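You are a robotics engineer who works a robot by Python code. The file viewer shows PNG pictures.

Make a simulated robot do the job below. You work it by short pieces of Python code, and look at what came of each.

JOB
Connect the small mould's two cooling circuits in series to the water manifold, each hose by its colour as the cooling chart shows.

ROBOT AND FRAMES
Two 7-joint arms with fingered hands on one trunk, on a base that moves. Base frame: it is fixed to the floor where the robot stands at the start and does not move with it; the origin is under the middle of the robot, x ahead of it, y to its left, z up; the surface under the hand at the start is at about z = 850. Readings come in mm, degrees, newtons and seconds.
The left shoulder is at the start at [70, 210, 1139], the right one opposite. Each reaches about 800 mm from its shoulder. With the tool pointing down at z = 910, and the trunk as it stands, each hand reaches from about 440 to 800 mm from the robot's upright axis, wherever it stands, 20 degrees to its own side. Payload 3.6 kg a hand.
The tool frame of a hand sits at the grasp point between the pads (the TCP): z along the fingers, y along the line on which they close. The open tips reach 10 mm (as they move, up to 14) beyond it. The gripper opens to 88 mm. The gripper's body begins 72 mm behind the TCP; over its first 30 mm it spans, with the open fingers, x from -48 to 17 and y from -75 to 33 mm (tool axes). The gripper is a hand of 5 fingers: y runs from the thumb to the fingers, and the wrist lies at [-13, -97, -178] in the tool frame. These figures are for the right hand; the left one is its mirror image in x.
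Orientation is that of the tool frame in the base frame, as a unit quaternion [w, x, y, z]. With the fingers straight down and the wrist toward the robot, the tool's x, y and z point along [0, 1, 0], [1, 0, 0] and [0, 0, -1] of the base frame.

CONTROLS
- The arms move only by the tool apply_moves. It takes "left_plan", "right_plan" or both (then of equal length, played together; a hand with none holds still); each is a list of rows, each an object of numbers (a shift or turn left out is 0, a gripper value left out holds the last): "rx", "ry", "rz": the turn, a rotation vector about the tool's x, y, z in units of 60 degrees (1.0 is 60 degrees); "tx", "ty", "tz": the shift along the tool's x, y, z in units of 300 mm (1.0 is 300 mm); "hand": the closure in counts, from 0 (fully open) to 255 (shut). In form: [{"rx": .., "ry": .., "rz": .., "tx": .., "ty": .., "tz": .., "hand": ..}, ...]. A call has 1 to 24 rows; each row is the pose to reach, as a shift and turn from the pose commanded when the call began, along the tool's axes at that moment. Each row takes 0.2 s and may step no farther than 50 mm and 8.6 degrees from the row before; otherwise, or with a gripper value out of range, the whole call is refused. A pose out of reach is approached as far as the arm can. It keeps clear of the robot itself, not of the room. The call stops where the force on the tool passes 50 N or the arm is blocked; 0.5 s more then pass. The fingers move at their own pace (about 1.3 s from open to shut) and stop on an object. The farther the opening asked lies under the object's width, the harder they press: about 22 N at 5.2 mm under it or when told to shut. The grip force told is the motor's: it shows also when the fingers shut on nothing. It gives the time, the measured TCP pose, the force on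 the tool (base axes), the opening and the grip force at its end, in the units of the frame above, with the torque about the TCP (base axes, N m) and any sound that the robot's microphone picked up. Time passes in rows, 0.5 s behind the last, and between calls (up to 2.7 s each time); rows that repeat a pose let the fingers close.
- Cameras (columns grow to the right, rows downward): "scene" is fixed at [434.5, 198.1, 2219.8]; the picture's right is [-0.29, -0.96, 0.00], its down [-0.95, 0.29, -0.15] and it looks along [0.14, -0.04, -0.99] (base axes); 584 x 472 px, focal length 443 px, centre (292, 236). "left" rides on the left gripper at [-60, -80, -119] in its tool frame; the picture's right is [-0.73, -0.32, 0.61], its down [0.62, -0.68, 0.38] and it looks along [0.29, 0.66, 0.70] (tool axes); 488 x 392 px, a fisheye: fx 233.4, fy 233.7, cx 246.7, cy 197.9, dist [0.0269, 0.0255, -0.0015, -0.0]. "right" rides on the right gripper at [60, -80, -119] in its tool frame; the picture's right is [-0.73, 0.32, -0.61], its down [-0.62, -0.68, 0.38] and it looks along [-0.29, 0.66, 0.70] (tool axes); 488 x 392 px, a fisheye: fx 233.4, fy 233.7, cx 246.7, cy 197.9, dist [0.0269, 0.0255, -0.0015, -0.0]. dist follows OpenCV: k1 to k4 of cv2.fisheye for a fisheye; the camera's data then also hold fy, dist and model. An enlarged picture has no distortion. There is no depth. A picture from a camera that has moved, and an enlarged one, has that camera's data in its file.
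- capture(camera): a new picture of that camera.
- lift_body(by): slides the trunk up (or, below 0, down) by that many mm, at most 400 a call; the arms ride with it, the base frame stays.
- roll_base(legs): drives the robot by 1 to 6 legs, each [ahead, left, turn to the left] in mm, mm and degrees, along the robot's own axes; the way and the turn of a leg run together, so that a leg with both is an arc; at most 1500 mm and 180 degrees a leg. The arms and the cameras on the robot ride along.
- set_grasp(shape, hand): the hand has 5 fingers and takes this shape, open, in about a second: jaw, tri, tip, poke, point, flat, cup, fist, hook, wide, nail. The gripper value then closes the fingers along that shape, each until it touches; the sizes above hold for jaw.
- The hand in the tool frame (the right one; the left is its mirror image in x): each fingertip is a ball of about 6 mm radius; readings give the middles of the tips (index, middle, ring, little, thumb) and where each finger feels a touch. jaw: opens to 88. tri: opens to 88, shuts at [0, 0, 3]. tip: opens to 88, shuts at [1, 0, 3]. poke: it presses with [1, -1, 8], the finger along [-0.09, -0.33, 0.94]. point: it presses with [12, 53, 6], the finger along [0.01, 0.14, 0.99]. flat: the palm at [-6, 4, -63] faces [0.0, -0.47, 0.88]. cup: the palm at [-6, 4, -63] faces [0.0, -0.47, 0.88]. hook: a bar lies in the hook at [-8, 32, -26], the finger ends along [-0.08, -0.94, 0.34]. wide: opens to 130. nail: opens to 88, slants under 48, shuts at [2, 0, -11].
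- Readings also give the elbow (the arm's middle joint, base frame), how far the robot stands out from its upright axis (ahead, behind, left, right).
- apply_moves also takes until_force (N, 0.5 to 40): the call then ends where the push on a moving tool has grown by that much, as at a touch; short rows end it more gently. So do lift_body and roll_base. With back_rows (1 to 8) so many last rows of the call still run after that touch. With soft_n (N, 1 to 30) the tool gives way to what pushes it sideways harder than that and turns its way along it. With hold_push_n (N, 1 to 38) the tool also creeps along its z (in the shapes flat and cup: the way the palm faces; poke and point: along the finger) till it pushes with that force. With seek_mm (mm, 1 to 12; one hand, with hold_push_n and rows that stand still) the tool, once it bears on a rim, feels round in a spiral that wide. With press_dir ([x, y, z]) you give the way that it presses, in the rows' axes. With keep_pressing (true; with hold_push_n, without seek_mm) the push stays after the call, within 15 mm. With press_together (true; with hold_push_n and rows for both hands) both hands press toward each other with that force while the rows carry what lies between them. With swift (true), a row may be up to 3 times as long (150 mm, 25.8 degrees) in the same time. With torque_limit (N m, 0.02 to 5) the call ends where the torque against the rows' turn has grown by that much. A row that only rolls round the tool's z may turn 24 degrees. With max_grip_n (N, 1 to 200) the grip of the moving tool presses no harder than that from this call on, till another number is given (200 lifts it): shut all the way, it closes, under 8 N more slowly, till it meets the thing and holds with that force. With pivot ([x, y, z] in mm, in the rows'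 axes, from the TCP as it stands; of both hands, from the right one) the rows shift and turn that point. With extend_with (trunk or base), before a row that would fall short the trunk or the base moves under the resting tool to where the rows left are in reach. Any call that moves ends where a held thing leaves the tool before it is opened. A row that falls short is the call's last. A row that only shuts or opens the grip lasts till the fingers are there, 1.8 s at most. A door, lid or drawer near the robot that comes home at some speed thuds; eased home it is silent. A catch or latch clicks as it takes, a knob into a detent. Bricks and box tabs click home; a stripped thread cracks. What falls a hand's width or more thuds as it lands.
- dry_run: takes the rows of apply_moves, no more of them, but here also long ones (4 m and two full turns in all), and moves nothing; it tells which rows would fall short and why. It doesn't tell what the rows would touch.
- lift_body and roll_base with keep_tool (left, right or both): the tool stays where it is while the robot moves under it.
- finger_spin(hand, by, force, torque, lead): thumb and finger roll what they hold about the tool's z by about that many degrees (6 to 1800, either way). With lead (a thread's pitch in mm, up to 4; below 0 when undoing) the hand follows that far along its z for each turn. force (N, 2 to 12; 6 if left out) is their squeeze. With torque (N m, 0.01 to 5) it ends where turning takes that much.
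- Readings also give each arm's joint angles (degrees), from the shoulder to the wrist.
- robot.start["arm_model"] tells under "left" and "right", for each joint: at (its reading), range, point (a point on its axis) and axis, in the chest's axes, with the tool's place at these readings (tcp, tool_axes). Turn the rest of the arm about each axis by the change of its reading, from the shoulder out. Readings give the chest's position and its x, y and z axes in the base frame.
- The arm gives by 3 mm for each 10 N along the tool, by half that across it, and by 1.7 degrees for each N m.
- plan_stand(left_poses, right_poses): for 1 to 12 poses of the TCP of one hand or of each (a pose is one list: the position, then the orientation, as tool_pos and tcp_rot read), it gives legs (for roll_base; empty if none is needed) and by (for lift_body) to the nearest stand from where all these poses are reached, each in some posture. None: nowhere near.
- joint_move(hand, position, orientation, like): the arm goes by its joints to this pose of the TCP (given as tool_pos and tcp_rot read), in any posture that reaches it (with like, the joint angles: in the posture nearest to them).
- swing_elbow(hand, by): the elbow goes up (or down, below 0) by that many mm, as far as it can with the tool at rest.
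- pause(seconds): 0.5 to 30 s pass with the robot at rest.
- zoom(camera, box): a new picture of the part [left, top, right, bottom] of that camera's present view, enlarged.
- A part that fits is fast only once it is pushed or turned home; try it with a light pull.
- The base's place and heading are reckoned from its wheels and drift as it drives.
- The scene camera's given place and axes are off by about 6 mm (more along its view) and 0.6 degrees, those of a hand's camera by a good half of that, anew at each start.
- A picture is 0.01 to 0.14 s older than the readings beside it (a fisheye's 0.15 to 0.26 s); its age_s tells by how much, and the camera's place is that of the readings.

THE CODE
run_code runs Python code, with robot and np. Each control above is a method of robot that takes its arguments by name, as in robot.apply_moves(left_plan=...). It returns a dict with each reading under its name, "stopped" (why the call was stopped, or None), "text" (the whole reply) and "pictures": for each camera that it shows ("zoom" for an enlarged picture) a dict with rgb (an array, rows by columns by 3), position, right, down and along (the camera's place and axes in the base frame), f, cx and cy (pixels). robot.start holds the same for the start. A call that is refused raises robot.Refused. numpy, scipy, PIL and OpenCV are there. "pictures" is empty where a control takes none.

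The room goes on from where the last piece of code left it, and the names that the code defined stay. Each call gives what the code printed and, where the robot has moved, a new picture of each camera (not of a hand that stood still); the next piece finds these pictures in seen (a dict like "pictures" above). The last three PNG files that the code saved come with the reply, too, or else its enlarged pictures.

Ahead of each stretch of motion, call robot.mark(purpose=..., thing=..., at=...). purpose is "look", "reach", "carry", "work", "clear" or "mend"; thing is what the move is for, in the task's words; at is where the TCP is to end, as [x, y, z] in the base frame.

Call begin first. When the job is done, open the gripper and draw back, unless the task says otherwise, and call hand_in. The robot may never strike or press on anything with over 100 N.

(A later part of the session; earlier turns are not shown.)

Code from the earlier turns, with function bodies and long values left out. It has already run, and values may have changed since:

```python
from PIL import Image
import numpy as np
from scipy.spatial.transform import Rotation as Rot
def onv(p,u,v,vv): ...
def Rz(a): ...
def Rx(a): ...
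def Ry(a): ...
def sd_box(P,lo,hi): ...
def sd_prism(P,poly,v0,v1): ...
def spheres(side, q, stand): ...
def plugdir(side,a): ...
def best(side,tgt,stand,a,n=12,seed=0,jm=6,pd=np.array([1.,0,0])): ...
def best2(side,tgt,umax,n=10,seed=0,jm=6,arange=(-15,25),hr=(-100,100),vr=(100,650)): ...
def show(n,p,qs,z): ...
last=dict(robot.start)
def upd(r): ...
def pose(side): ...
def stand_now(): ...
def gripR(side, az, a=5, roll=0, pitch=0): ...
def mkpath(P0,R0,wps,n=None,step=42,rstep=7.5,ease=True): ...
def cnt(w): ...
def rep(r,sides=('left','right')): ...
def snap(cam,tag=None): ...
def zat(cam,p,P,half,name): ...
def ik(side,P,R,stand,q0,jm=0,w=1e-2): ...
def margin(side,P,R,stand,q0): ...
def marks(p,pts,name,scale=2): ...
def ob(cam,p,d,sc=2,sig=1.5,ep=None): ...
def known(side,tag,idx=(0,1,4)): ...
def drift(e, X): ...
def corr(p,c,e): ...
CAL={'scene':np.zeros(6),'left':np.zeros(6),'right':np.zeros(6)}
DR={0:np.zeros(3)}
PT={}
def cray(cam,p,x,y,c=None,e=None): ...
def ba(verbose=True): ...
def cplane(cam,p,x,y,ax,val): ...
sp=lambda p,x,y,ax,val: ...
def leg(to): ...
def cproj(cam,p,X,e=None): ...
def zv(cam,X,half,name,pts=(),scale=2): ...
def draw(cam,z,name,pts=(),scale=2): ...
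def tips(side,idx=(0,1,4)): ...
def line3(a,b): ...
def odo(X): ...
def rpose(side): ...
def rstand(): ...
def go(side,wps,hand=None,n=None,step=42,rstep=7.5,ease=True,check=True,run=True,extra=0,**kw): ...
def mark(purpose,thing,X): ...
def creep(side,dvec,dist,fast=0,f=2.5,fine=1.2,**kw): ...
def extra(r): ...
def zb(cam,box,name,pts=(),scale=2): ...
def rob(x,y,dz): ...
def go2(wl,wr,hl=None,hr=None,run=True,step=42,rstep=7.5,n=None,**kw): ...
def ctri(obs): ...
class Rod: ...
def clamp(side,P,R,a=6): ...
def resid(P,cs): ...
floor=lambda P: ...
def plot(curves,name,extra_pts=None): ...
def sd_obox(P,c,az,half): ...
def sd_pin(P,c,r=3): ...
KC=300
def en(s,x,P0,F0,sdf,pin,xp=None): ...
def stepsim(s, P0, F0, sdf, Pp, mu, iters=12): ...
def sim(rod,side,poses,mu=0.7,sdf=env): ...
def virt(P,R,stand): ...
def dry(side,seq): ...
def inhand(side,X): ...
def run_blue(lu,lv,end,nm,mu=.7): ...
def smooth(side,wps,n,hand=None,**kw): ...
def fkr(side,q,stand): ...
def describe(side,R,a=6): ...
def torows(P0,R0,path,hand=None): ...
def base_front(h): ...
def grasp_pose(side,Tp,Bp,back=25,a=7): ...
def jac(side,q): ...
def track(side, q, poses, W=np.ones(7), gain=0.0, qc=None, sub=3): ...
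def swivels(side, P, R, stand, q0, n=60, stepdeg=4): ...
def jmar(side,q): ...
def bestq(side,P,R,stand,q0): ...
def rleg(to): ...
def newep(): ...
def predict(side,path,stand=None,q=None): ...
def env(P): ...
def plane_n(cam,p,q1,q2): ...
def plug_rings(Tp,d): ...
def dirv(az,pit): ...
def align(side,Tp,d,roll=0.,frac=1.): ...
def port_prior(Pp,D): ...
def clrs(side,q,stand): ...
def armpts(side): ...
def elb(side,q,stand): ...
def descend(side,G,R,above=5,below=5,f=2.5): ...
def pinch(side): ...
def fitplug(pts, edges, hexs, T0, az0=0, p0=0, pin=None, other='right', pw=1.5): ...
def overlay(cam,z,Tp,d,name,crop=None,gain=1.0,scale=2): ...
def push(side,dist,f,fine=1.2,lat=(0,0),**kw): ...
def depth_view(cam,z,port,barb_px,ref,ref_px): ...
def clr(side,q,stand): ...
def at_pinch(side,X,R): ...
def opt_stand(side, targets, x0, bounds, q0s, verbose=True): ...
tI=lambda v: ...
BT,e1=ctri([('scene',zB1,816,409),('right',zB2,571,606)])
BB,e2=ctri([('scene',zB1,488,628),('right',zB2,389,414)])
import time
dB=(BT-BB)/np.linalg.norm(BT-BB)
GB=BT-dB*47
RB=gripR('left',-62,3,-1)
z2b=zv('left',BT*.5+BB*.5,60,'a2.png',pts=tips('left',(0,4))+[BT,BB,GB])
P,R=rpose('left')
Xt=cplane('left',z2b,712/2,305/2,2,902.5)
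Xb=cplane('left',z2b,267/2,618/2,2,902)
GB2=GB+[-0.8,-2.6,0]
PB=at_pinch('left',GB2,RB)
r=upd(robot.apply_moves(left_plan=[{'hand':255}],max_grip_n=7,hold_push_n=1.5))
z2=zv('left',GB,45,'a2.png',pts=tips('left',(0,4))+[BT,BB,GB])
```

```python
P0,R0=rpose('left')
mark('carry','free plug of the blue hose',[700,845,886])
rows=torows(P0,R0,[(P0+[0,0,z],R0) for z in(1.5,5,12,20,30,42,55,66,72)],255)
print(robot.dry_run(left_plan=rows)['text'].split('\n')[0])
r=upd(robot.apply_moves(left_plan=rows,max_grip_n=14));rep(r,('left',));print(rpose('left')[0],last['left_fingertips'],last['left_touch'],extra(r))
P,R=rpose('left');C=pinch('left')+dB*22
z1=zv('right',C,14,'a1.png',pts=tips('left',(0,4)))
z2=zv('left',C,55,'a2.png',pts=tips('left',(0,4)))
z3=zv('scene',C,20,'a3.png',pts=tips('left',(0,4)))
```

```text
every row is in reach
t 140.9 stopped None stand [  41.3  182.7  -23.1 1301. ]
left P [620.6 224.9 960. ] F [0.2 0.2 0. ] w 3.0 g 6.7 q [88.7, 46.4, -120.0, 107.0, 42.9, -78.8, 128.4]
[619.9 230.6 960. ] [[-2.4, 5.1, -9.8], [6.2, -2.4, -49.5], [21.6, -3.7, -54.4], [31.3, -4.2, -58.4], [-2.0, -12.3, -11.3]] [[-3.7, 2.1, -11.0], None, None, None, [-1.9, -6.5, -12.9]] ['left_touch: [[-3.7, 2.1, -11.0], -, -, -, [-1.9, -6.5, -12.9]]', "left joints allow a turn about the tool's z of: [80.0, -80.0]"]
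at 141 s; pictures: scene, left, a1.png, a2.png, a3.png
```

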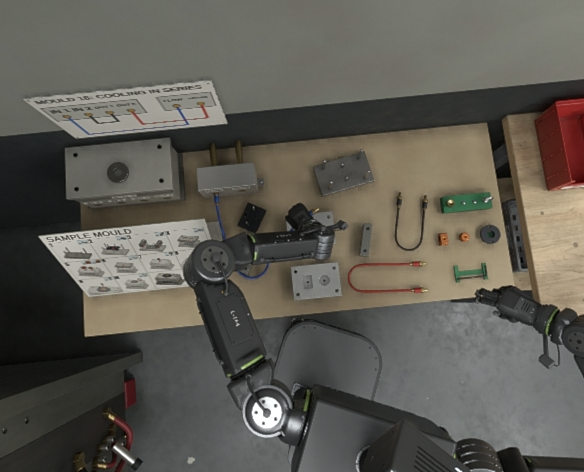

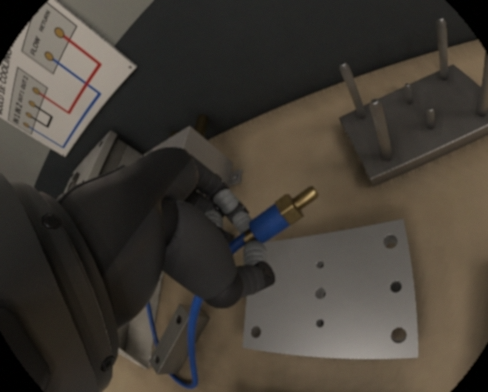

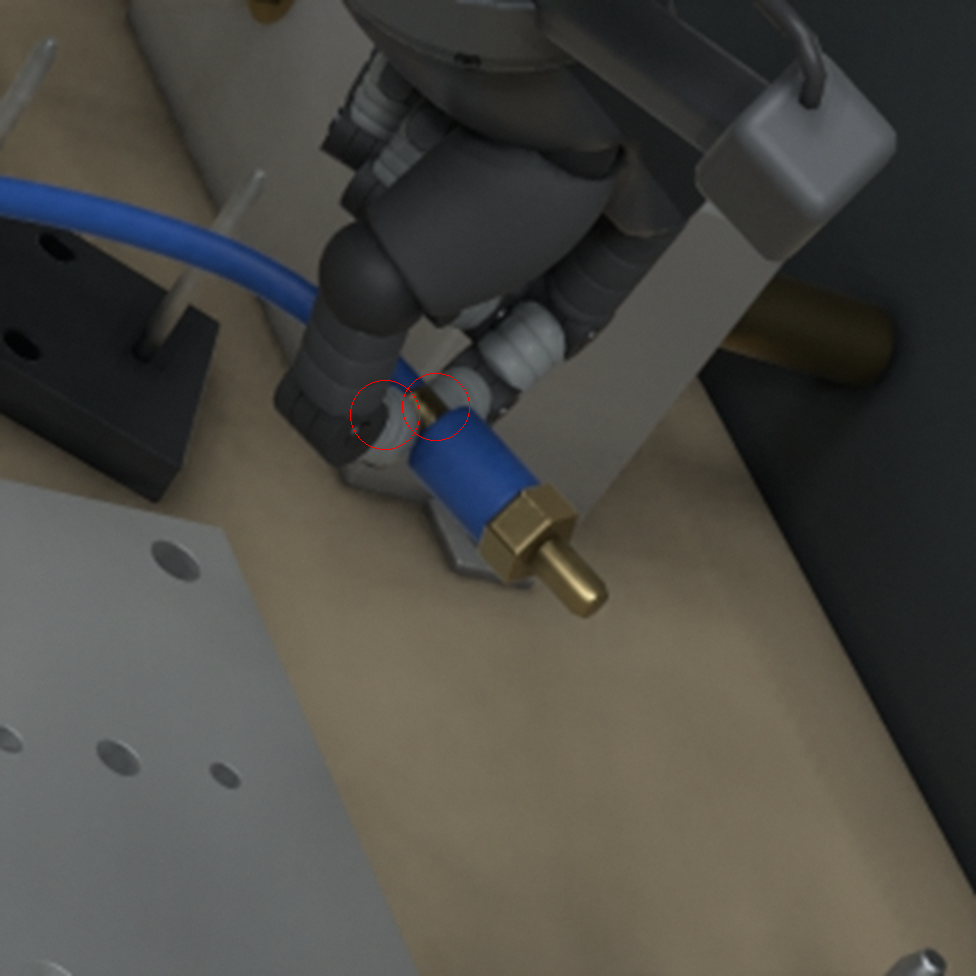

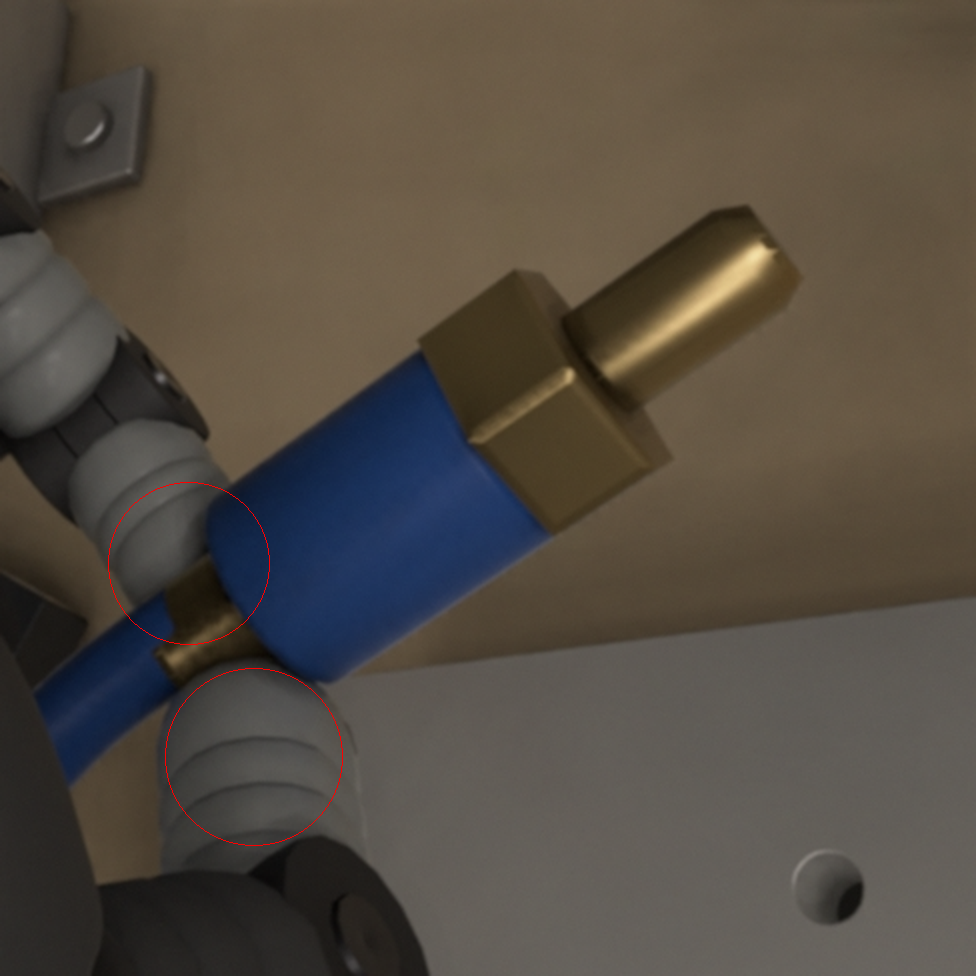

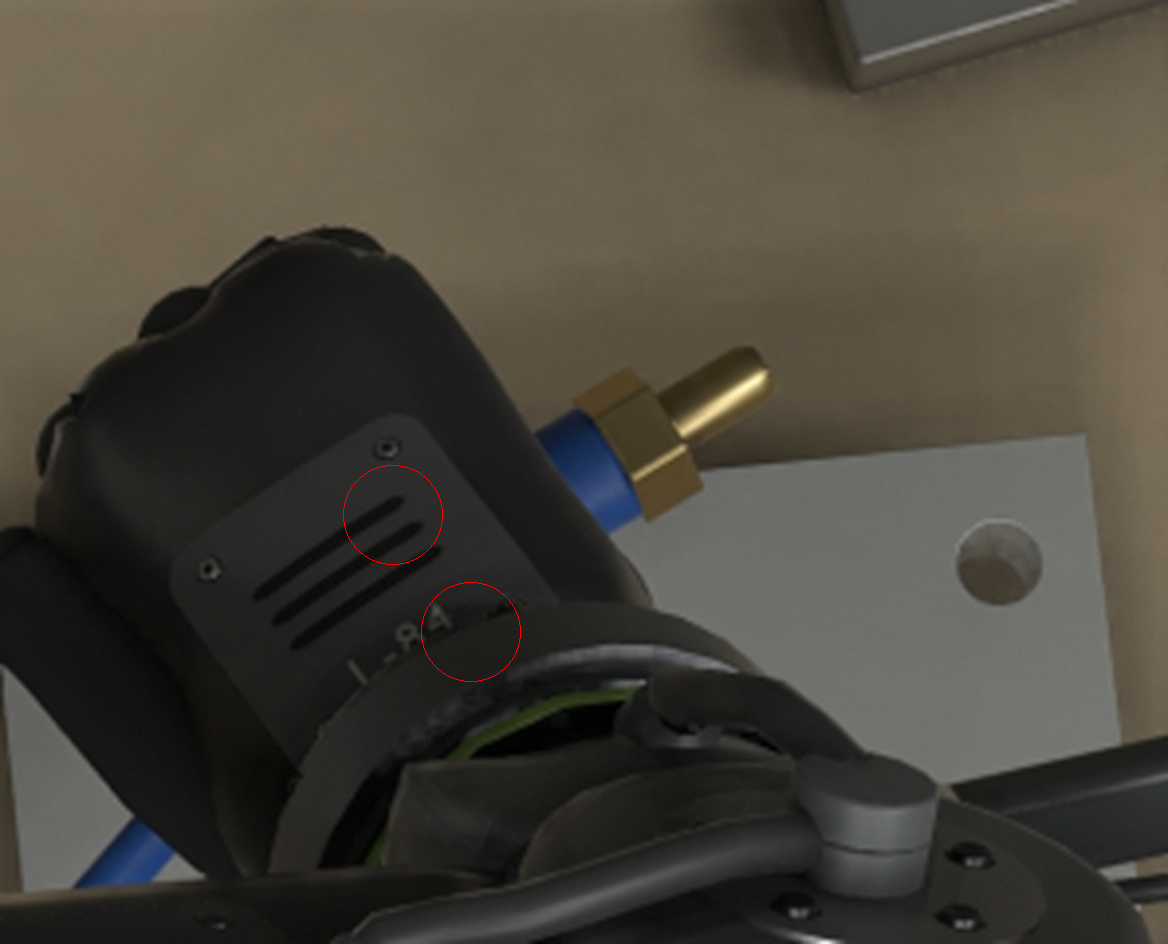

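```python
P,R=rpose('left')
pts=[('left',z2,776,241,0),('left',z2,603,362,14),('left',z2,486,438,22),('left',z2,270,601,42),('right',z1,592,601,0),('right',z1,548,546,14),('right',z1,436,437,42)]
Tp,d,sh=fitplug(pts,[],[],pinch('left')+dB*47,-62,0,pin=pinch('left'))
tl=inhand('left',Tp);dl=R.T@d;print(tl,dl,'s at pinch',(Tp-pinch('left'))@d, np.degrees(np.arcsin(dl[2])),np.degrees(np.arcsin(dl[1])))
print(ctri([('left',z2,776,241),('right',z1,592,601),('scene',z3,762,366)]))
print(ctri([('right',z1,592,601),('scene',z3,762,366)]))
overlay('left',z2,Tp,d,'a1.png');overlay('right',z1,Tp+0,d,'a2.png')
p=snap('scene');Image.fromarray(p['rgb'][130:350,20:400]).resize((1520,880),Image.LANCZOS).save('a3.png')
```

```text
tip [638.2 184.4 974.1] az -64.8 pitch 2.6 shift [0.2 0.7 1.4] scale 1.0 cost 9.7
[-50.   -5.3 -11.6] [-1. -0.  0.] s at pinch 47.861301688407984 0.2564303056143727 -2.8254398230617395
(array([638.9, 185.1, 971.7]), array([0.6, 0.4, 0.2]))
(array([638.6, 185.1, 971.5]), array([0.1, 0.1]))
at 141 s; pictures: a1.png, a2.png, a3.png
```

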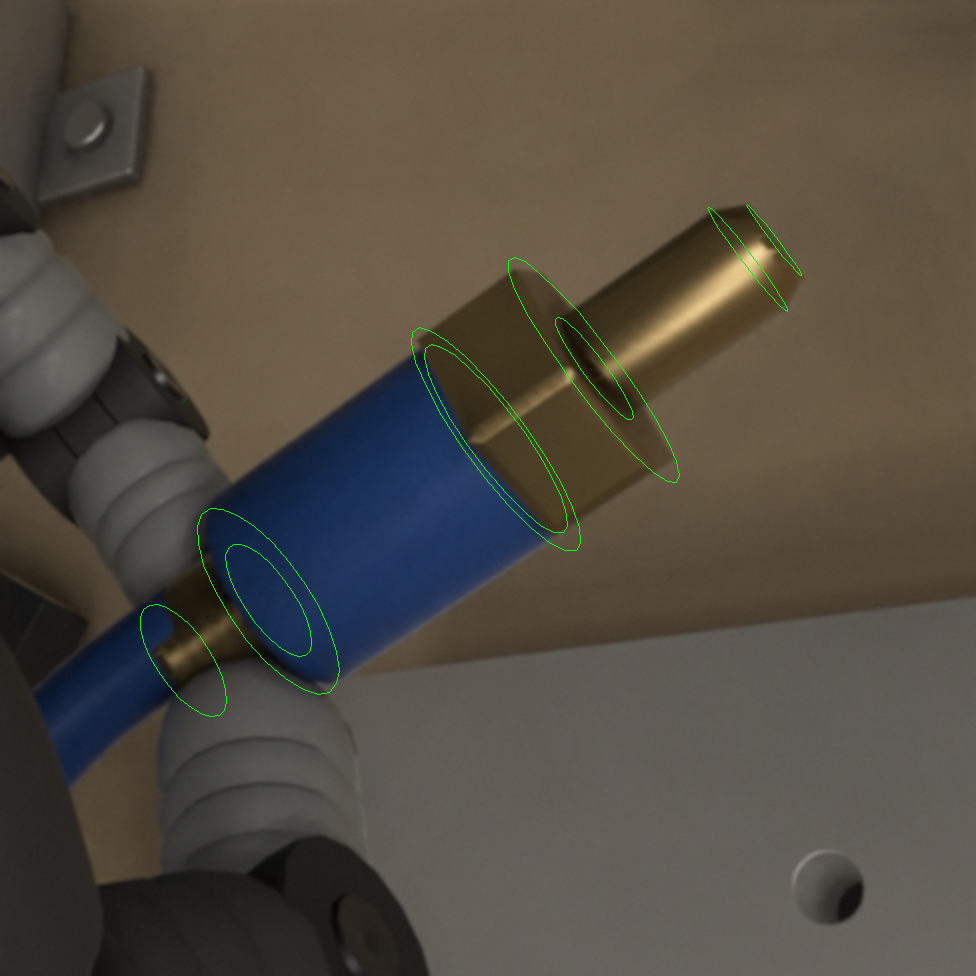

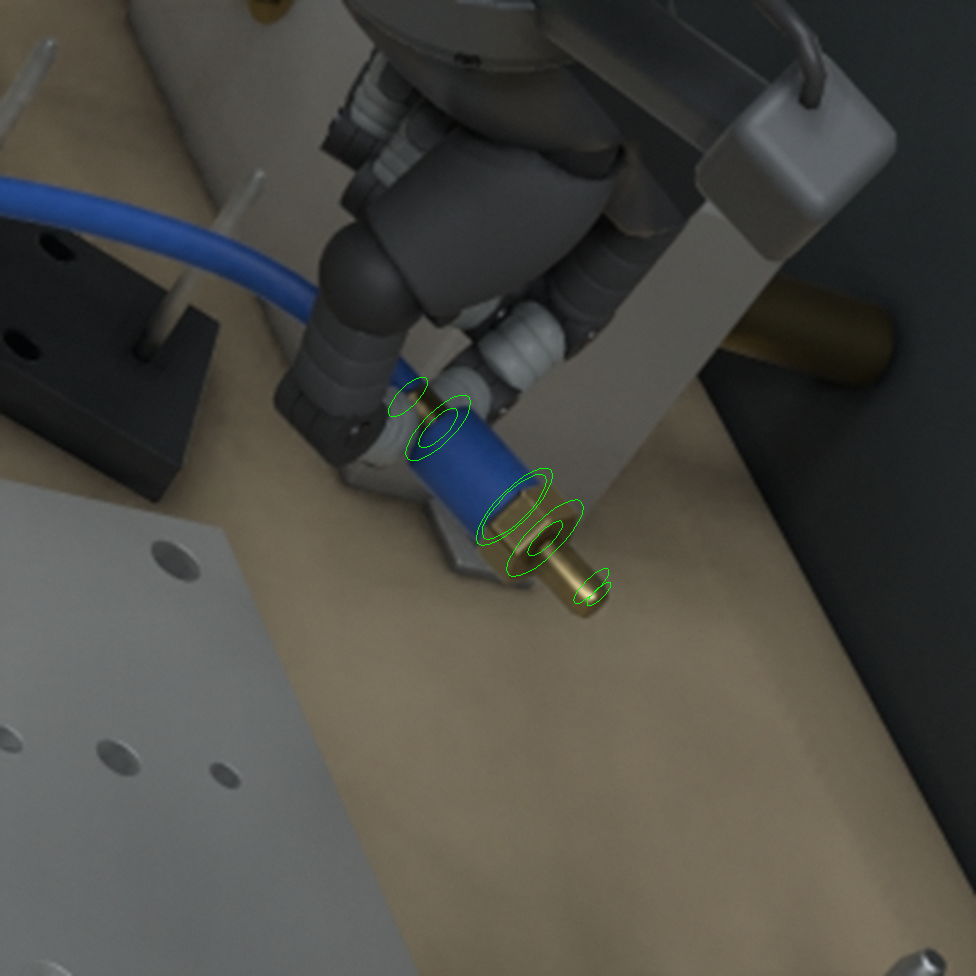

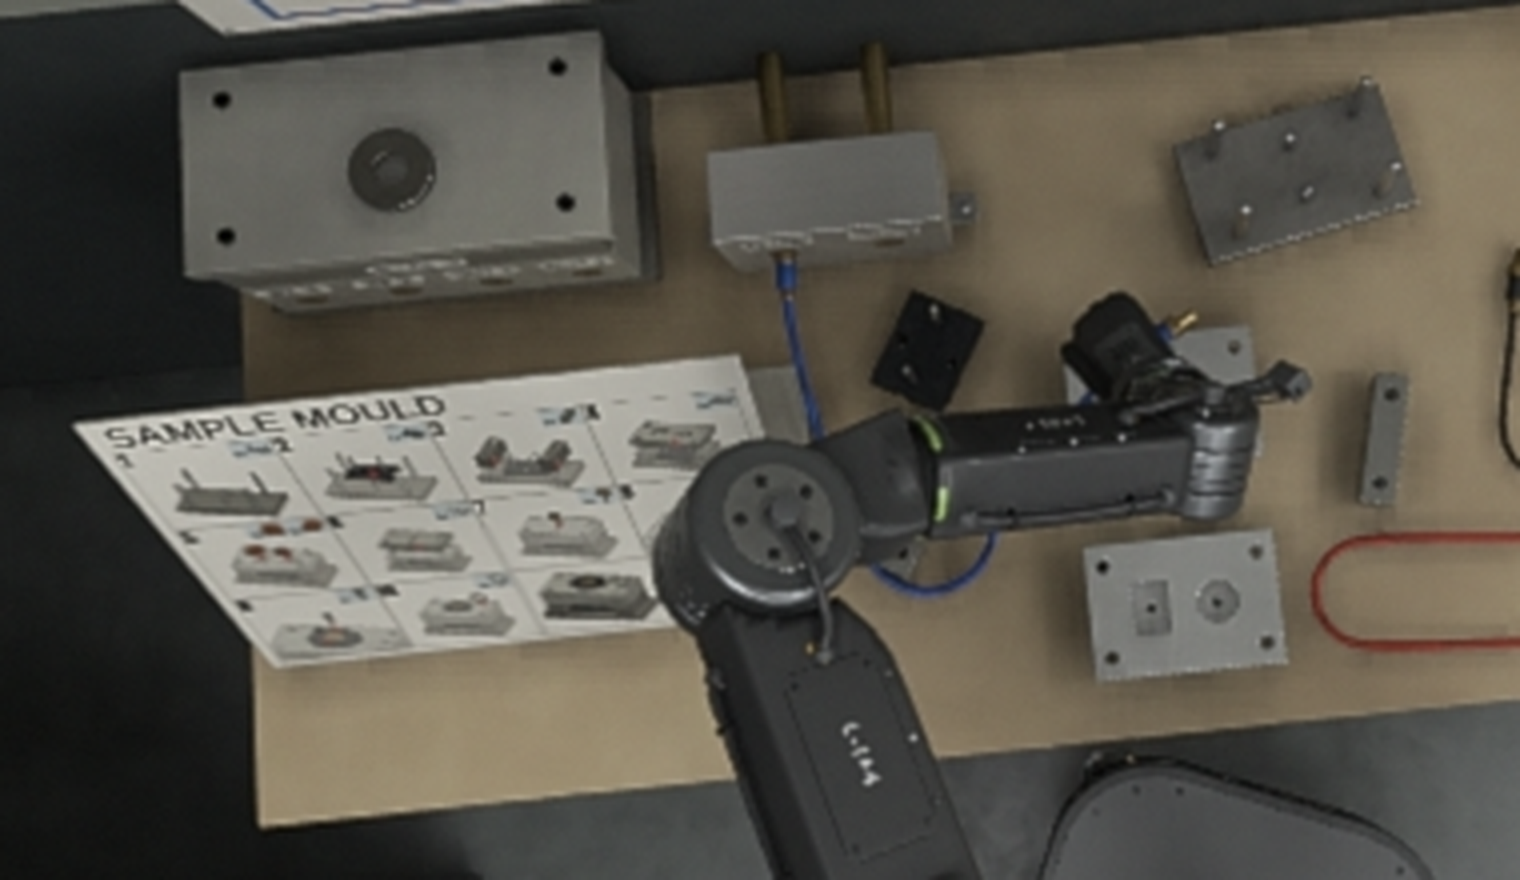

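```python
Tp=np.array([638.8,185.0,972.0]);tl=inhand('left',Tp);d=Tp-(pinch('left')+R@np.array([0,1.,0]));d/=np.linalg.norm(d);dl=R.T@dirv(-64.5,0.8);print(tl,dl,R.T@d)
def plugR(roll,dl,az=0,pit=0,side='left'):
    # hand orientation that points the held plug (dl, tool axes) along az/pit
    R0=gripR(side,0,0,0);d=R0@dl;ax=np.cross(d,[1,0,0]);n=np.linalg.norm(ax);Q=Rot.from_rotvec(ax/max(n,1e-9)*np.arcsin(n)).as_matrix()
    return Rz(az)@Ry(-pit)@Rx(-roll if side=='left' else roll)@Q@R0
def tipP(X,R): return np.array(X,float)-R@tl
q0=np.array(last['left_joint angles']);s0=rstand()
def carry_path(P0,R0,v=844.9,roll=35):
    Rf=plugR(roll,dl)
    return [(np.array([735,470,1150.]),plugR(18,dl,-50,10)),(np.array([715,660,1140.]),plugR(30,dl,-20,8)),(np.array([690,v-25,1040.]),plugR(roll,dl,-3,2)),(tipP([722,v,930],Rf),Rf),(tipP([724,v,899.4],Rf),Rf),(tipP([746.5,v,899.4],Rf),Rf)]
for st in [(206,560,-48,1390),(225,560,-42,1390),(235,520,-42,1390),(240,470,-38,1390),(240,470,-38,1340),(230,540,-55,1390),(235,540,-30,1390)]:
    st=np.array(st,float);P1,R1=fkr('left',q0,st);path=mkpath(P1,R1,carry_path(P1,R1),step=20,rstep=4,ease=False)
    qs,cl=predict('left',path,st,q0);err=[np.linalg.norm(fkr('left',q,st)[0]-p[0]) for q,p in zip(qs,path)]
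    dr=min(clr('left',q0,s0+(st-s0)*t+[0,0,0,(st[3]-s0[3])*(1-t)]) for t in np.linspace(0,1,11))
    print(st,'front',round(st[0]+base_front(abs(st[2]))),P1.round(),'drive clr',round(dr),'jm',round(min(jmar('left',q) for q in qs)),'clr',min(cl),cl[-3:],'err',round(max(err),1),np.round(qs[-2]),clrs('left',qs[-2],st))
```

```text
[-49.7  -4.6  -9.6] [-1. -0.  0.] [-1. -0.  0.]
[ 206.  560.  -48. 1390.] front 502 [ 749.  356. 1049.] drive clr 98 jm 0 clr -13 [-7, 0, 18] err 35.7 [  46.   95. -130.   95.   66.   -8.  162.] {'card': (0, 28), 'mould': (23, 25), 'manif': (287, 2)}
[ 225.  560.  -42. 1390.] front 525 [ 787.  413. 1049.] drive clr 83 jm 0 clr -13 [-8, -1, 18] err 36.1 [  47.   94. -124.   99.   59.  -16.  165.] {'card': (-1, 28), 'mould': (23, 25), 'manif': (287, 2)}
[ 235.  520.  -42. 1390.] front 535 [ 797.  373. 1049.] drive clr 109 jm 0 clr -10 [-6, 1, 18] err 68.3 [  63.   97. -143.   96.   69.  -12.  151.] {'card': (1, 28), 'mould': (23, 25), 'manif': (287, 2)}
[ 240.  470.  -38. 1390.] front 541 [ 810.  363. 1049.] drive clr 122 jm 0 clr -4 [-1, 1, 18] err 26.8 [  18.   93. -103.   89.  109.   -7.  112.] {'card': (1, 29), 'mould': (23, 25), 'manif': (287, 2)}
[ 240.  470.  -38. 1340.] front 541 [810. 363. 999.] drive clr 72 jm 0 clr -8 [-8, -7, 8] err 115.4 [  64.  109. -132.   98.   88.  -24.  119.] {'card': (-7, 30), 'mould': (23, 25), 'manif': (287, 2)}
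[ 230.  540.  -55. 1390.] front 519 [ 744.  271. 1049.] drive clr 131 jm 0 clr -15 [-13, 4, 18] err 187.6 [-35.  92. -71.  94. 106.  12. 133.] {'card': (4, 28), 'mould': (22, 25), 'manif': (294, 2)}
[ 235.  540.  -30. 1390.] front 535 [ 815.  513. 1049.] drive clr 72 jm 0 clr -11 [-5, -3, 10] err 9.1 [ 11.  88. -75.  98.  67. -29. 148.] {'card': (-3, 30), 'mould': (23, 25), 'manif': (287, 2)}
at 141 s; pictures: none, as the robot has not moved
```

```python
for st in [(206,560,-48,1390),(215,560,-36,1390),(235,520,-42,1390),(240,470,-38,1390),(235,540,-25,1390)]:
  st=np.array(st,float);print(st)
  for roll in(28,36,44):
    Rf=plugR(roll,dl,0,-4);Pf=tipP([727,844.9,899.4],Rf)
    sw=swivels('left',Pf,Rf,st,np.array([40,90,-120,90,80,-15,140.]),n=40,stepdeg=6)
    sw=[q for q in sw if jmar('left',q)>3];sw.sort(key=lambda q:q[0])
    print('  roll',roll,[(int(q[0]),int(jmar('left',q)),int(clrs('left',q,st)['card'][0])) for q in sw[::2]], clrs('left',sw[0],st)['mould'] if sw else None)
```

```text
[ 206.  560.  -48. 1390.]
  roll 28 [(-47, 4, 9), (-38, 6, 10), (-29, 8, 10), (-21, 9, 10), (-12, 10, 10), (-3, 11, 10), (5, 12, 10), (14, 12, 10), (22, 13, 11), (31, 14, 11), (40, 15, 11), (49, 16, 11), (58, 11, 11), (67, 3, 11)] (21, 25)
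  roll 36 [(-47, 7, 19), (-44, 15, 19), (-39, 22, 19), (-34, 29, 19), (-27, 35, 19), (-20, 40, 18), (-12, 44, 18), (-4, 47, 18), (4, 50, 18), (12, 48, 18), (21, 40, 17), (30, 32, 17), (38, 24, 17), (47, 17, 16), (56, 9, 16)] (22, 25)
  roll 44 [(122, 3, -32)] (20, 25)
[ 215.  560.  -36. 1390.]
  roll 28 [(-53, 12, 2), (-52, 13, -4), (-51, 14, -8), (-50, 15, 7), (-47, 15, -20), (-46, 12, -25), (-43, 21, 9), (-41, 4, -39), (-35, 20, 10), (-27, 20, 11), (-19, 19, 11), (-10, 19, 11), (-2, 19, 11), (5, 19, 11), (14, 19, 11), (22, 19, 11), (31, 18, 11), (39, 18, 11), (47, 18, 11), (56, 18, 11), (64, 17, 11), (72, 8, 11)] (21, 25)
  roll 36 [(-59, 6, 12), (-51, 14, 12), (-42, 23, 12), (-34, 31, 12), (-25, 32, 12), (-17, 32, 12), (-8, 32, 12), (0, 32, 12), (8, 32, 12), (16, 32, 12), (25, 32, 12), (33, 32, 12), (42, 32, 12), (50, 29, 12), (59, 20, 12), (67, 12, 12), (76, 3, 12)] (22, 25)
  roll 44 [(-61, 4, 11), (-52, 13, 10), (-44, 21, 10), (-35, 30, 10), (-27, 38, 10), (-18, 47, 10), (-10, 52, 10), (-1, 52, 10), (6, 52, 10), (15, 52, 10), (23, 52, 10), (32, 44, 10), (40, 36, 10), (49, 27, 10), (57, 19, 10), (66, 10, 10)] (20, 25)
[ 235.  520.  -42. 1390.]
  roll 28 [(-51, 4, 9), (-42, 7, 10), (-33, 9, 10), (-24, 10, 10), (-16, 12, 10), (-7, 13, 10), (1, 13, 11), (10, 14, 11), (19, 15, 11), (27, 16, 11), (36, 17, 11), (45, 17, 11), (54, 15, 11), (63, 7, 12)] (21, 25)
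  roll 36 [(-57, 3, 20), (-55, 10, 20), (-53, 12, 19), (-49, 16, 19), (-45, 20, 19), (-38, 27, 19), (-31, 34, 18), (-23, 42, 18), (-14, 50, 18), (-6, 50, 18), (2, 50, 17), (11, 50, 17), (19, 43, 17), (28, 35, 17), (37, 27, 16), (46, 19, 16), (55, 12, 15), (64, 4, 15)] (22, 25)
  roll 44 [(52, 5, 16), (59, 4, 15)] (20, 25)
[ 240.  470.  -38. 1390.]
  roll 28 [(-61, 4, 13), (-52, 13, 13), (-43, 22, 14), (-34, 31, 14), (-25, 31, 14), (-16, 31, 14), (-7, 32, 14), (0, 32, 14), (9, 32, 14), (18, 33, 14), (27, 33, 14), (35, 32, 14), (44, 24, 14), (53, 16, 14), (62, 8, 14), (129, 3, -33)] (21, 25)
  roll 36 [(-56, 4, 17), (-50, 11, 17), (-43, 17, 17), (-35, 22, 16), (-27, 26, 16), (-19, 29, 16), (-11, 31, 16), (-2, 34, 15), (6, 36, 15), (14, 37, 15), (23, 39, 15), (31, 33, 15), (40, 25, 14), (49, 17, 14), (57, 9, 14), (126, 3, -31)] (22, 25)
  roll 44 [(127, 4, -33)] (20, 25)
[ 235.  540.  -25. 1390.]
  roll 28 [(-28, 6, -35), (-28, 3, -39), (-26, 13, -21), (-23, 18, -14), (-18, 21, -9), (-11, 24, -6), (-4, 26, -4), (2, 27, -2), (10, 26, -1), (18, 25, 1), (26, 25, 2), (34, 24, 3), (42, 23, 4), (49, 23, 5), (57, 22, 6), (65, 21, 8), (73, 13, 9), (80, 4, 11)] (21, 25)
  roll 36 [(-32, 15, -29), (-31, 12, -34), (-31, 9, -37), (-30, 23, -16), (-28, 26, -14), (-24, 30, -9), (-17, 33, -6), (-10, 35, -4), (-3, 37, -3), (4, 36, -1), (12, 36, 0), (20, 35, 1), (28, 35, 2), (36, 35, 3), (44, 34, 3), (52, 34, 4), (60, 26, 5), (68, 17, 7), (75, 8, 8)] (22, 25)
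  roll 44 [(-34, 25, -20), (-34, 19, -25), (-33, 16, -26), (-32, 12, -28), (-31, 33, -13), (-29, 36, -11), (-26, 37, -9), (-20, 40, -7), (-13, 43, -5), (-6, 44, -4), (1, 45, -3), (9, 46, -2), (17, 47, -1), (25, 48, 0), (33, 49, 1), (41, 45, 1), (49, 36, 2), (57, 27, 3), (65, 18, 4), (73, 9, 5)] (20, 25)
at 141 s; pictures: none, as the robot has not moved
```

```python
st=np.array([230,480,-39,1390.]);P1,R1=fkr('left',q0,st)
Rf=plugR(33,dl,0,-4);Pf=tipP([727,844.9,899.4],Rf);Ph=tipP([722,835,1045],plugR(33,dl,-3,0));Rh=plugR(33,dl,-3,0)
sw=[q for q in swivels('left',Ph,Rh,st,np.array([40,90,-120,90,80,-15,140.]),n=40,stepdeg=6) if jmar('left',q)>3];sw.sort(key=lambda q:q[0])
for q in sw[::2]:print(q.round(),round(clr('left',q,st)),elb('left',q,st).round())
qg=min(sw,key=lambda q:abs(q[0]-45))
def desc2(R):
    d=R@dl;az=np.degrees(np.arctan2(d[1],d[0]));pit=np.degrees(np.arcsin(d[2]));M=(Rz(az)@Ry(-pit)).T@R@plugR(0,dl).T;return round(az),round(pit),round(-np.degrees(np.arctan2(M[2,1],M[1,1])))
for t in np.linspace(0,1,9):
    q=q0+(qg-q0)*t;P,R=fkr('left',q,st);print(P.round(),desc2(R),round(clr('left',q,st)),elb('left',q,st).round())
```

```text
[-11. 121. -79. 113. 161.  -5.  65.] 11 [ 615.  798. 1521.]
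[-10. 121. -79. 113. 152.  -5.  73.] 11 [ 612.  800. 1521.]
[ -8. 121. -80. 113. 143.  -6.  81.] 11 [ 609.  803. 1521.]
[ -6. 121. -81. 113. 135.  -6.  89.] 11 [ 605.  807. 1521.]
[ -3. 121. -82. 113. 126.  -7.  97.] 11 [ 600.  812. 1520.]
[  0. 120. -84. 113. 118.  -9. 104.] 11 [ 593.  818. 1520.]
[  6. 120. -87. 113. 110. -12. 110.] 11 [ 584.  827. 1518.]
[ 13. 120. -90. 113. 103. -15. 115.] 11 [ 570.  838. 1515.]
[ 21. 120. -95. 113.  98. -19. 117.] 11 [ 554.  850. 1509.]
[ 30. 121. -99. 113.  94. -24. 119.] 11 [ 536.  863. 1502.]
[  39.  122. -103.  113.   90.  -29.  119.] 11 [ 518.  875. 1491.]
[  49.  123. -108.  113.   87.  -35.  119.] 11 [ 499.  885. 1478.]
[  58.  125. -111.  113.   84.  -40.  118.] 11 [ 479.  895. 1462.]
[  67.  127. -115.  113.   81.  -46.  117.] 11 [ 459.  902. 1443.]
[  76.  130. -117.  113.   78.  -53.  116.] 11 [ 439.  908. 1420.]
[  84.  133. -119.  113.   75.  -59.  114.] 11 [ 420.  910. 1394.]
[  93.  136. -120.  113.   72.  -66.  111.] 11 [ 403.  909. 1365.]
[ 101.  140. -121.  113.   68.  -73.  109.] 11 [ 388.  904. 1334.]
[ 798.  363. 1049.] (-81, 1, -1) 120 [ 723.  617. 1370.]
[ 782.  427. 1007.] (-73, 0, 10) 73 [ 714.  668. 1353.]
[760. 489. 977.] (-64, -2, 20) 31 [ 697.  719. 1345.]
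[737. 549. 959.] (-54, -4, 27) -33 [ 673.  766. 1345.]
[716. 608. 952.] (-44, -6, 32) -36 [ 643.  807. 1357.]
[698. 665. 957.] (-34, -6, 35) -13 [ 610.  841. 1377.]
[685. 722. 972.] (-23, -6, 36) 10 [ 575.  865. 1407.]
[677. 778. 997.] (-13, -4, 35) 28 [ 541.  878. 1444.]
[ 672.  833. 1034.] (-3, 0, 33) 11 [ 508.  880. 1485.]
at 141 s; pictures: none, as the robot has not moved
```

```python
zl=zb('left',[110,230,270,390],'a1.png')
zr=zv('right',[540,400,890],50,'a2.png',pts=['bar1','bar2','bp1','bp2'])
print(PT['bar1'],PT['bar2'])
```

```text
a2.png bar1 597 596
a2.png bar2 431 496
a2.png bp1 883 636
a2.png bp2 780 571
[556.4 384.  887. ] [497.2 417.7 887.2]
at 141 s; pictures: a1.png, a2.png
```

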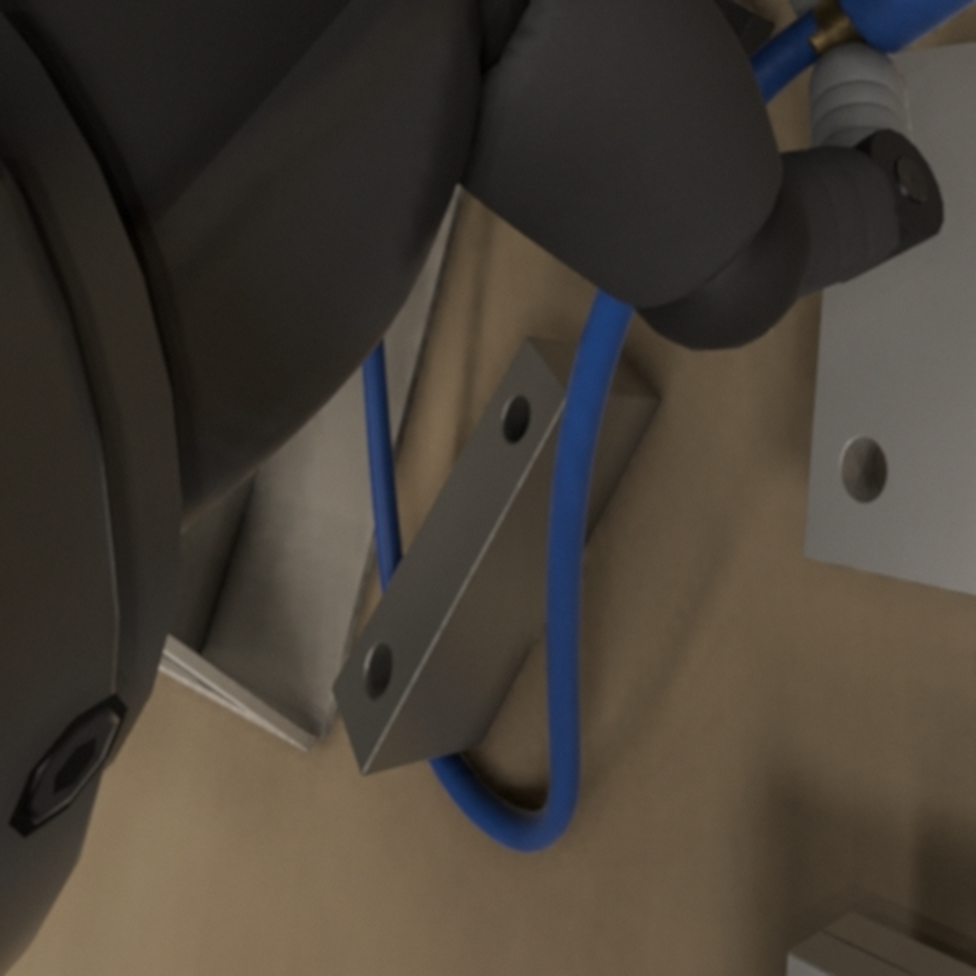

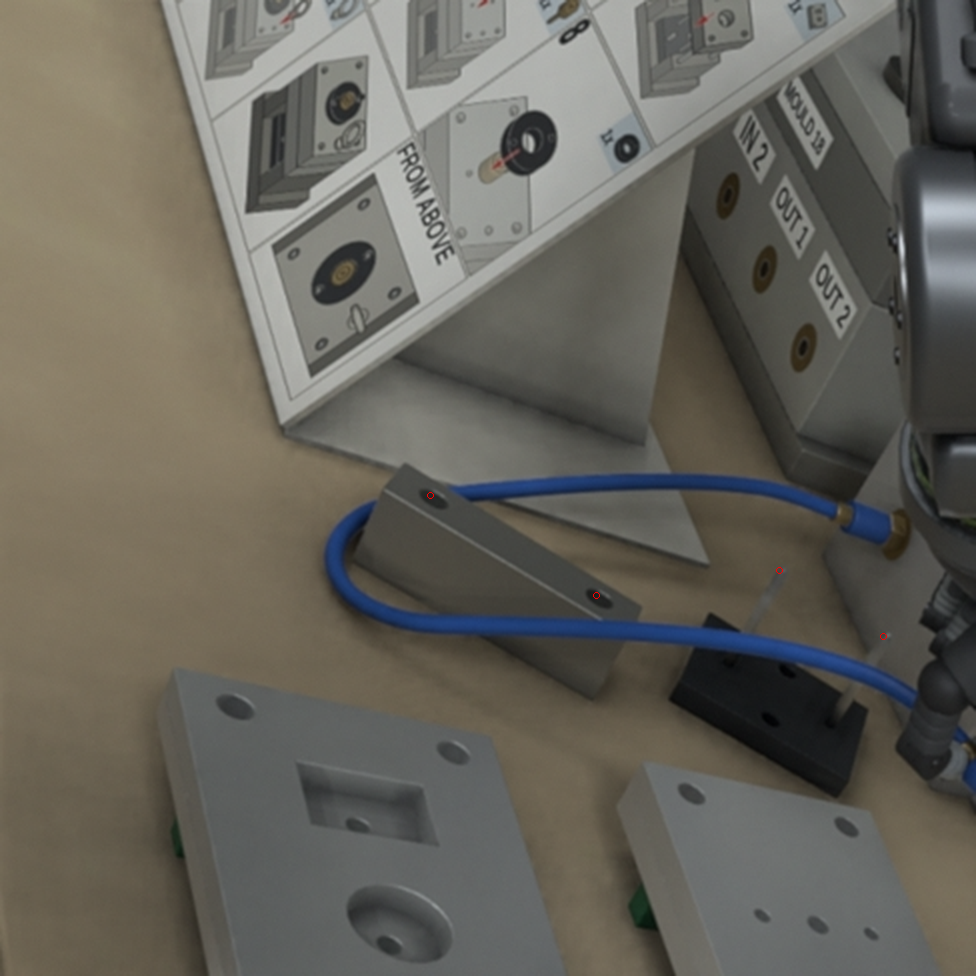

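```python
def clamp2(P,R,tl_,dl_):
    x=-R@dl_;y=R[:,1]-x*(x@R[:,1]);y/=np.linalg.norm(y);return P+R@(tl_-dl_*50),np.array([x,y,np.cross(x,y)]).T
def stepsim2(s,P0,F0,sdf,Pp,mu,pin=(),iters=14):
    rad=np.r_[np.full(s.N,3.3),7.5,7.5];fr=mu*getattr(s,'nf',np.zeros(s.N+2));n=s.N+1
    k=np.tile(s.EI/s.ds*np.array([s.GJ,1,1]),n);mask=(np.arange(n+1)[:,None]>np.arange(n)[None,:])
    def sd(P):
        D=sdf(P)
        if pin:D=D.reshape(-1,s.N+2);D[:,-2:]=50;D=D.ravel()
        return D
    for it in range(iters):
        E,g=en(s,s.x,P0,F0,sd,pin,(Pp,fr));P,Fs,Gs=s.kin(s.x,P0,F0)
        r=(P[:,None,:]-P[None,:-1,:])*mask[:,:,None]
        J=np.cross(Gs.transpose(0,2,1)[None],r[:,:,None,:]).reshape(n+1,3*n,3)
        D=sd(np.vstack([P,P+[.02,0,0],P+[0,.02,0],P+[0,0,.02]])).reshape(4,-1);act=D[0]-rad<.3;nn=(D[1:]-D[0]).T/.02
        W=(fr/np.sqrt(((P-Pp)**2).sum(1)+.25)+.06)[:,None,None]*np.eye(3)+KC*act[:,None,None]*nn[:,:,None]*nn[:,None,:]
        for i,X,kk in pin:W[i]+=np.eye(3)*kk
        JW=np.einsum('pia,pab->pib',J,W);H=np.diag(k*1.3)+JW.transpose(1,0,2).reshape(3*n,-1)@J.transpose(1,0,2).reshape(3*n,-1).T
        dx=-np.linalg.solve(H,g*1e4);mv=np.abs(np.einsum('pia,i->pa',J,dx)).max();al=min(1,8/max(mv,1e-6))
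        for _ in range(6):
            if en(s,s.x+al*dx,P0,F0,sd,pin,(Pp,fr))[0]<E:s.x=s.x+al*dx;break
            al*=.4
        if mv<.1:break
    P=s.kin(s.x,P0,F0)[0];s.nf=.5*getattr(s,'nf',0)+.5*np.minimum(KC*np.maximum(0,rad-sd(P)),1500);return P
def sim2(rod,poses,pin=(),mu=.6,sdf=env,tl_=None,dl_=None):
    tl_=tl if tl_ is None else tl_;dl_=dl if dl_ is None else dl_
    out=[];Pp=rod.kin(rod.x,*clamp2(*poses[0],tl_,dl_))[0];fm=[]
    for P,R in poses:
        Pp=stepsim2(rod,*clamp2(P,R,tl_,dl_),sdf,Pp,mu,pin);out.append(Pp);fm.append(rod.nf[:-2].max())
    return out,np.array(fm)
import copy
P0,R0=rpose('left');rod=Rod(209,40,1,2.8e6,750,1.2);N=rod.N
pinF=[(N,PT['FLOW']+[-36,0,0],60.),(N+1,PT['FLOW']+[14,0,0],60.)]
c=clamp2(P0,R0,tl,dl);rod.solve(*c,None,pinF+[(N//2+2,np.array([468,425,856.]),10.)])
cur,fm=sim2(rod,[(P0,R0)]*6,pinF);rod0=copy.deepcopy(rod);plot(cur[-1:],'a1.png');print(KC,cur[-1][::3].round())
```

```text
300 [[617. 230. 971.]
 [591. 272. 959.]
 [561. 306. 936.]
 [526. 333. 911.]
 [485. 352. 887.]
 [454. 382. 865.]
 [469. 427. 853.]
 [516. 443. 859.]
 [566. 453. 867.]
 [615. 465. 875.]
 [664. 476. 884.]
 [746. 486. 895.]]
at 141 s; pictures: a1.png
```

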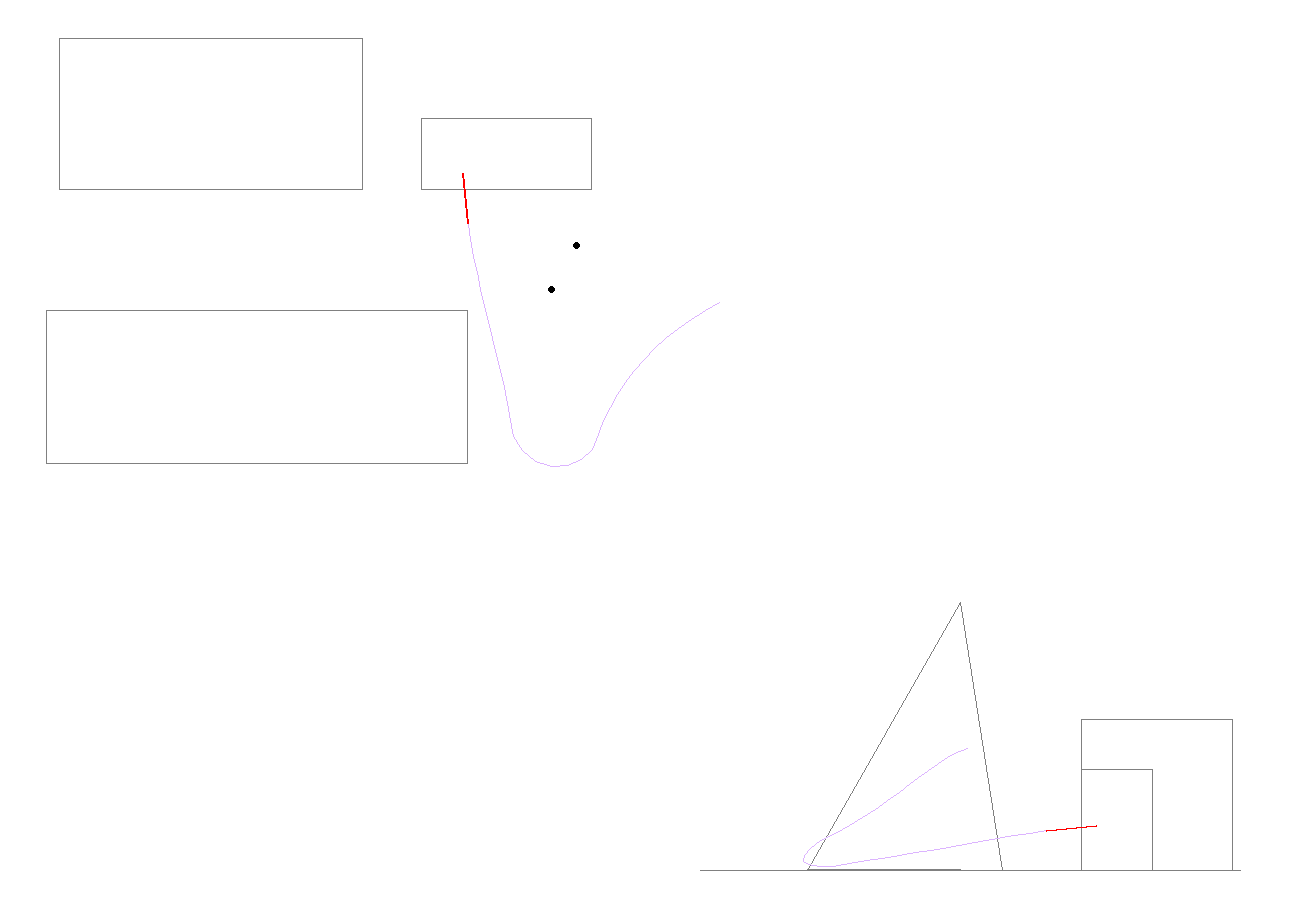

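```python
pinF=[(N,PT['FLOW']+[-36,0,0],500.),(N+1,PT['FLOW']+[14,0,0],500.)]
def drivepath(q,s0,s1,n=12,side='left'):
    out=[];th=np.radians(s1[2]-s0[2]);D=s1[:2]-s0[:2]
    for t in np.linspace(0,1,n+1)[1:]:
        k=(np.sin(th*t/2)/np.sin(th/2)) if abs(th)>1e-4 else t
        p=s0[:2]+k*(Rz(np.degrees(th*(t-1)/2))[:2,:2]@D);out.append(np.r_[p,s0[2]+np.degrees(th)*t,s1[3]])
    return out
def plan_blue(A,wps,st,name,show=True):
    P0,R0=rpose('left');s0=rstand();pa=mkpath(P0,R0,A,step=15,rstep=3,ease=False);qa,cla=predict('left',pa,s0,q0);qA=qa[-1];PA,RA=pa[-1]
    lift=[(PA+[0,0,(st[3]-s0[3])*t],RA) for t in np.linspace(0,1,7)[1:]];dp=drivepath(qA,s0,st,14);dv=[fkr('left',qA,s) for s in dp]
    pc=mkpath(*dv[-1],wps,step=15,rstep=3,ease=False);qs,cl=predict('left',pc,st,qA);err=[np.linalg.norm(fkr('left',q,st)[0]-p[0]) for q,p in zip(qs,pc)]
    print('A jm',round(min(jmar('left',q) for q in qa)),qA.round(),'after drive',dv[-1][0].round(),desc2(dv[-1][1]),'drive clr',round(min(clr('left',qA,s) for s in dp)),'carry jm',round(min(jmar('left',q) for q in qs)),'clr',min(cl),'err',round(max(err),1))
    for q,c in list(zip(qs,cl))[::6]+[(qs[-1],cl[-1])]:print('   ',q.round(),c)
    if show:
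        rod=copy.deepcopy(rod0);cur,fm=sim2(rod,pa+lift+dv+pc,pinF);plot(cur[::6]+[cur[-1]],name);print('max contact',fm.round()[::4]);return cur
Rf=plugR(32,dl,0,-4);Pf=tipP([727,844.9,899.4],Rf)
A=[(np.array([605,290,1020.]),plugR(4,dl,-58,4)),(np.array([590,335,1060.]),plugR(10,dl,-52,6))]
W=[(np.array([755,580,1160.]),plugR(30,dl,-42,4)),(np.array([712,730,1120.]),plugR(36,dl,-16,0)),(np.array([684,830,1030.]),plugR(33,dl,-2,-4)),(Pf+[0,0,50],Rf),(Pf,Rf)]
t=time.time();cur=plan_blue(A,W,np.array([230,480,-39,1390.]),'a1.png');print(time.time()-t)
```

```text
A jm 0 [ 107.   74. -120.  123.   59.  -81.  118.] after drive [ 799.  471. 1149.] (-68, 6, 10) drive clr 73 carry jm 0 clr -30 err 143.3
    [ 111.   76. -123.  123.   61.  -81.  119.] 155
    [ 137.   87. -147.  124.   72.  -81.  120.] 145
    [-35.  86.  25. 116.  78. -81. 120.] 115
    [-37.  78.  22. 104.  76. -81. 118.] 50
    [-42.  38.  49. 102.  54. -81.  93.] -12
    [-47.  30.  53.  99.  50. -81.  92.] 6
    [-61.  41.  42.  97.  59. -72. 107.] 0
    [-54.  41.  34.  89.  56. -67. 105.] -30
max contact [  78.    5.    0.   95.  122.  654.   41.    3.  231.  388.  546.  653.
 1223. 1483. 1491.  760.  822. 1004.]
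13.474526405334473
at 141 s; pictures: a1.png
```

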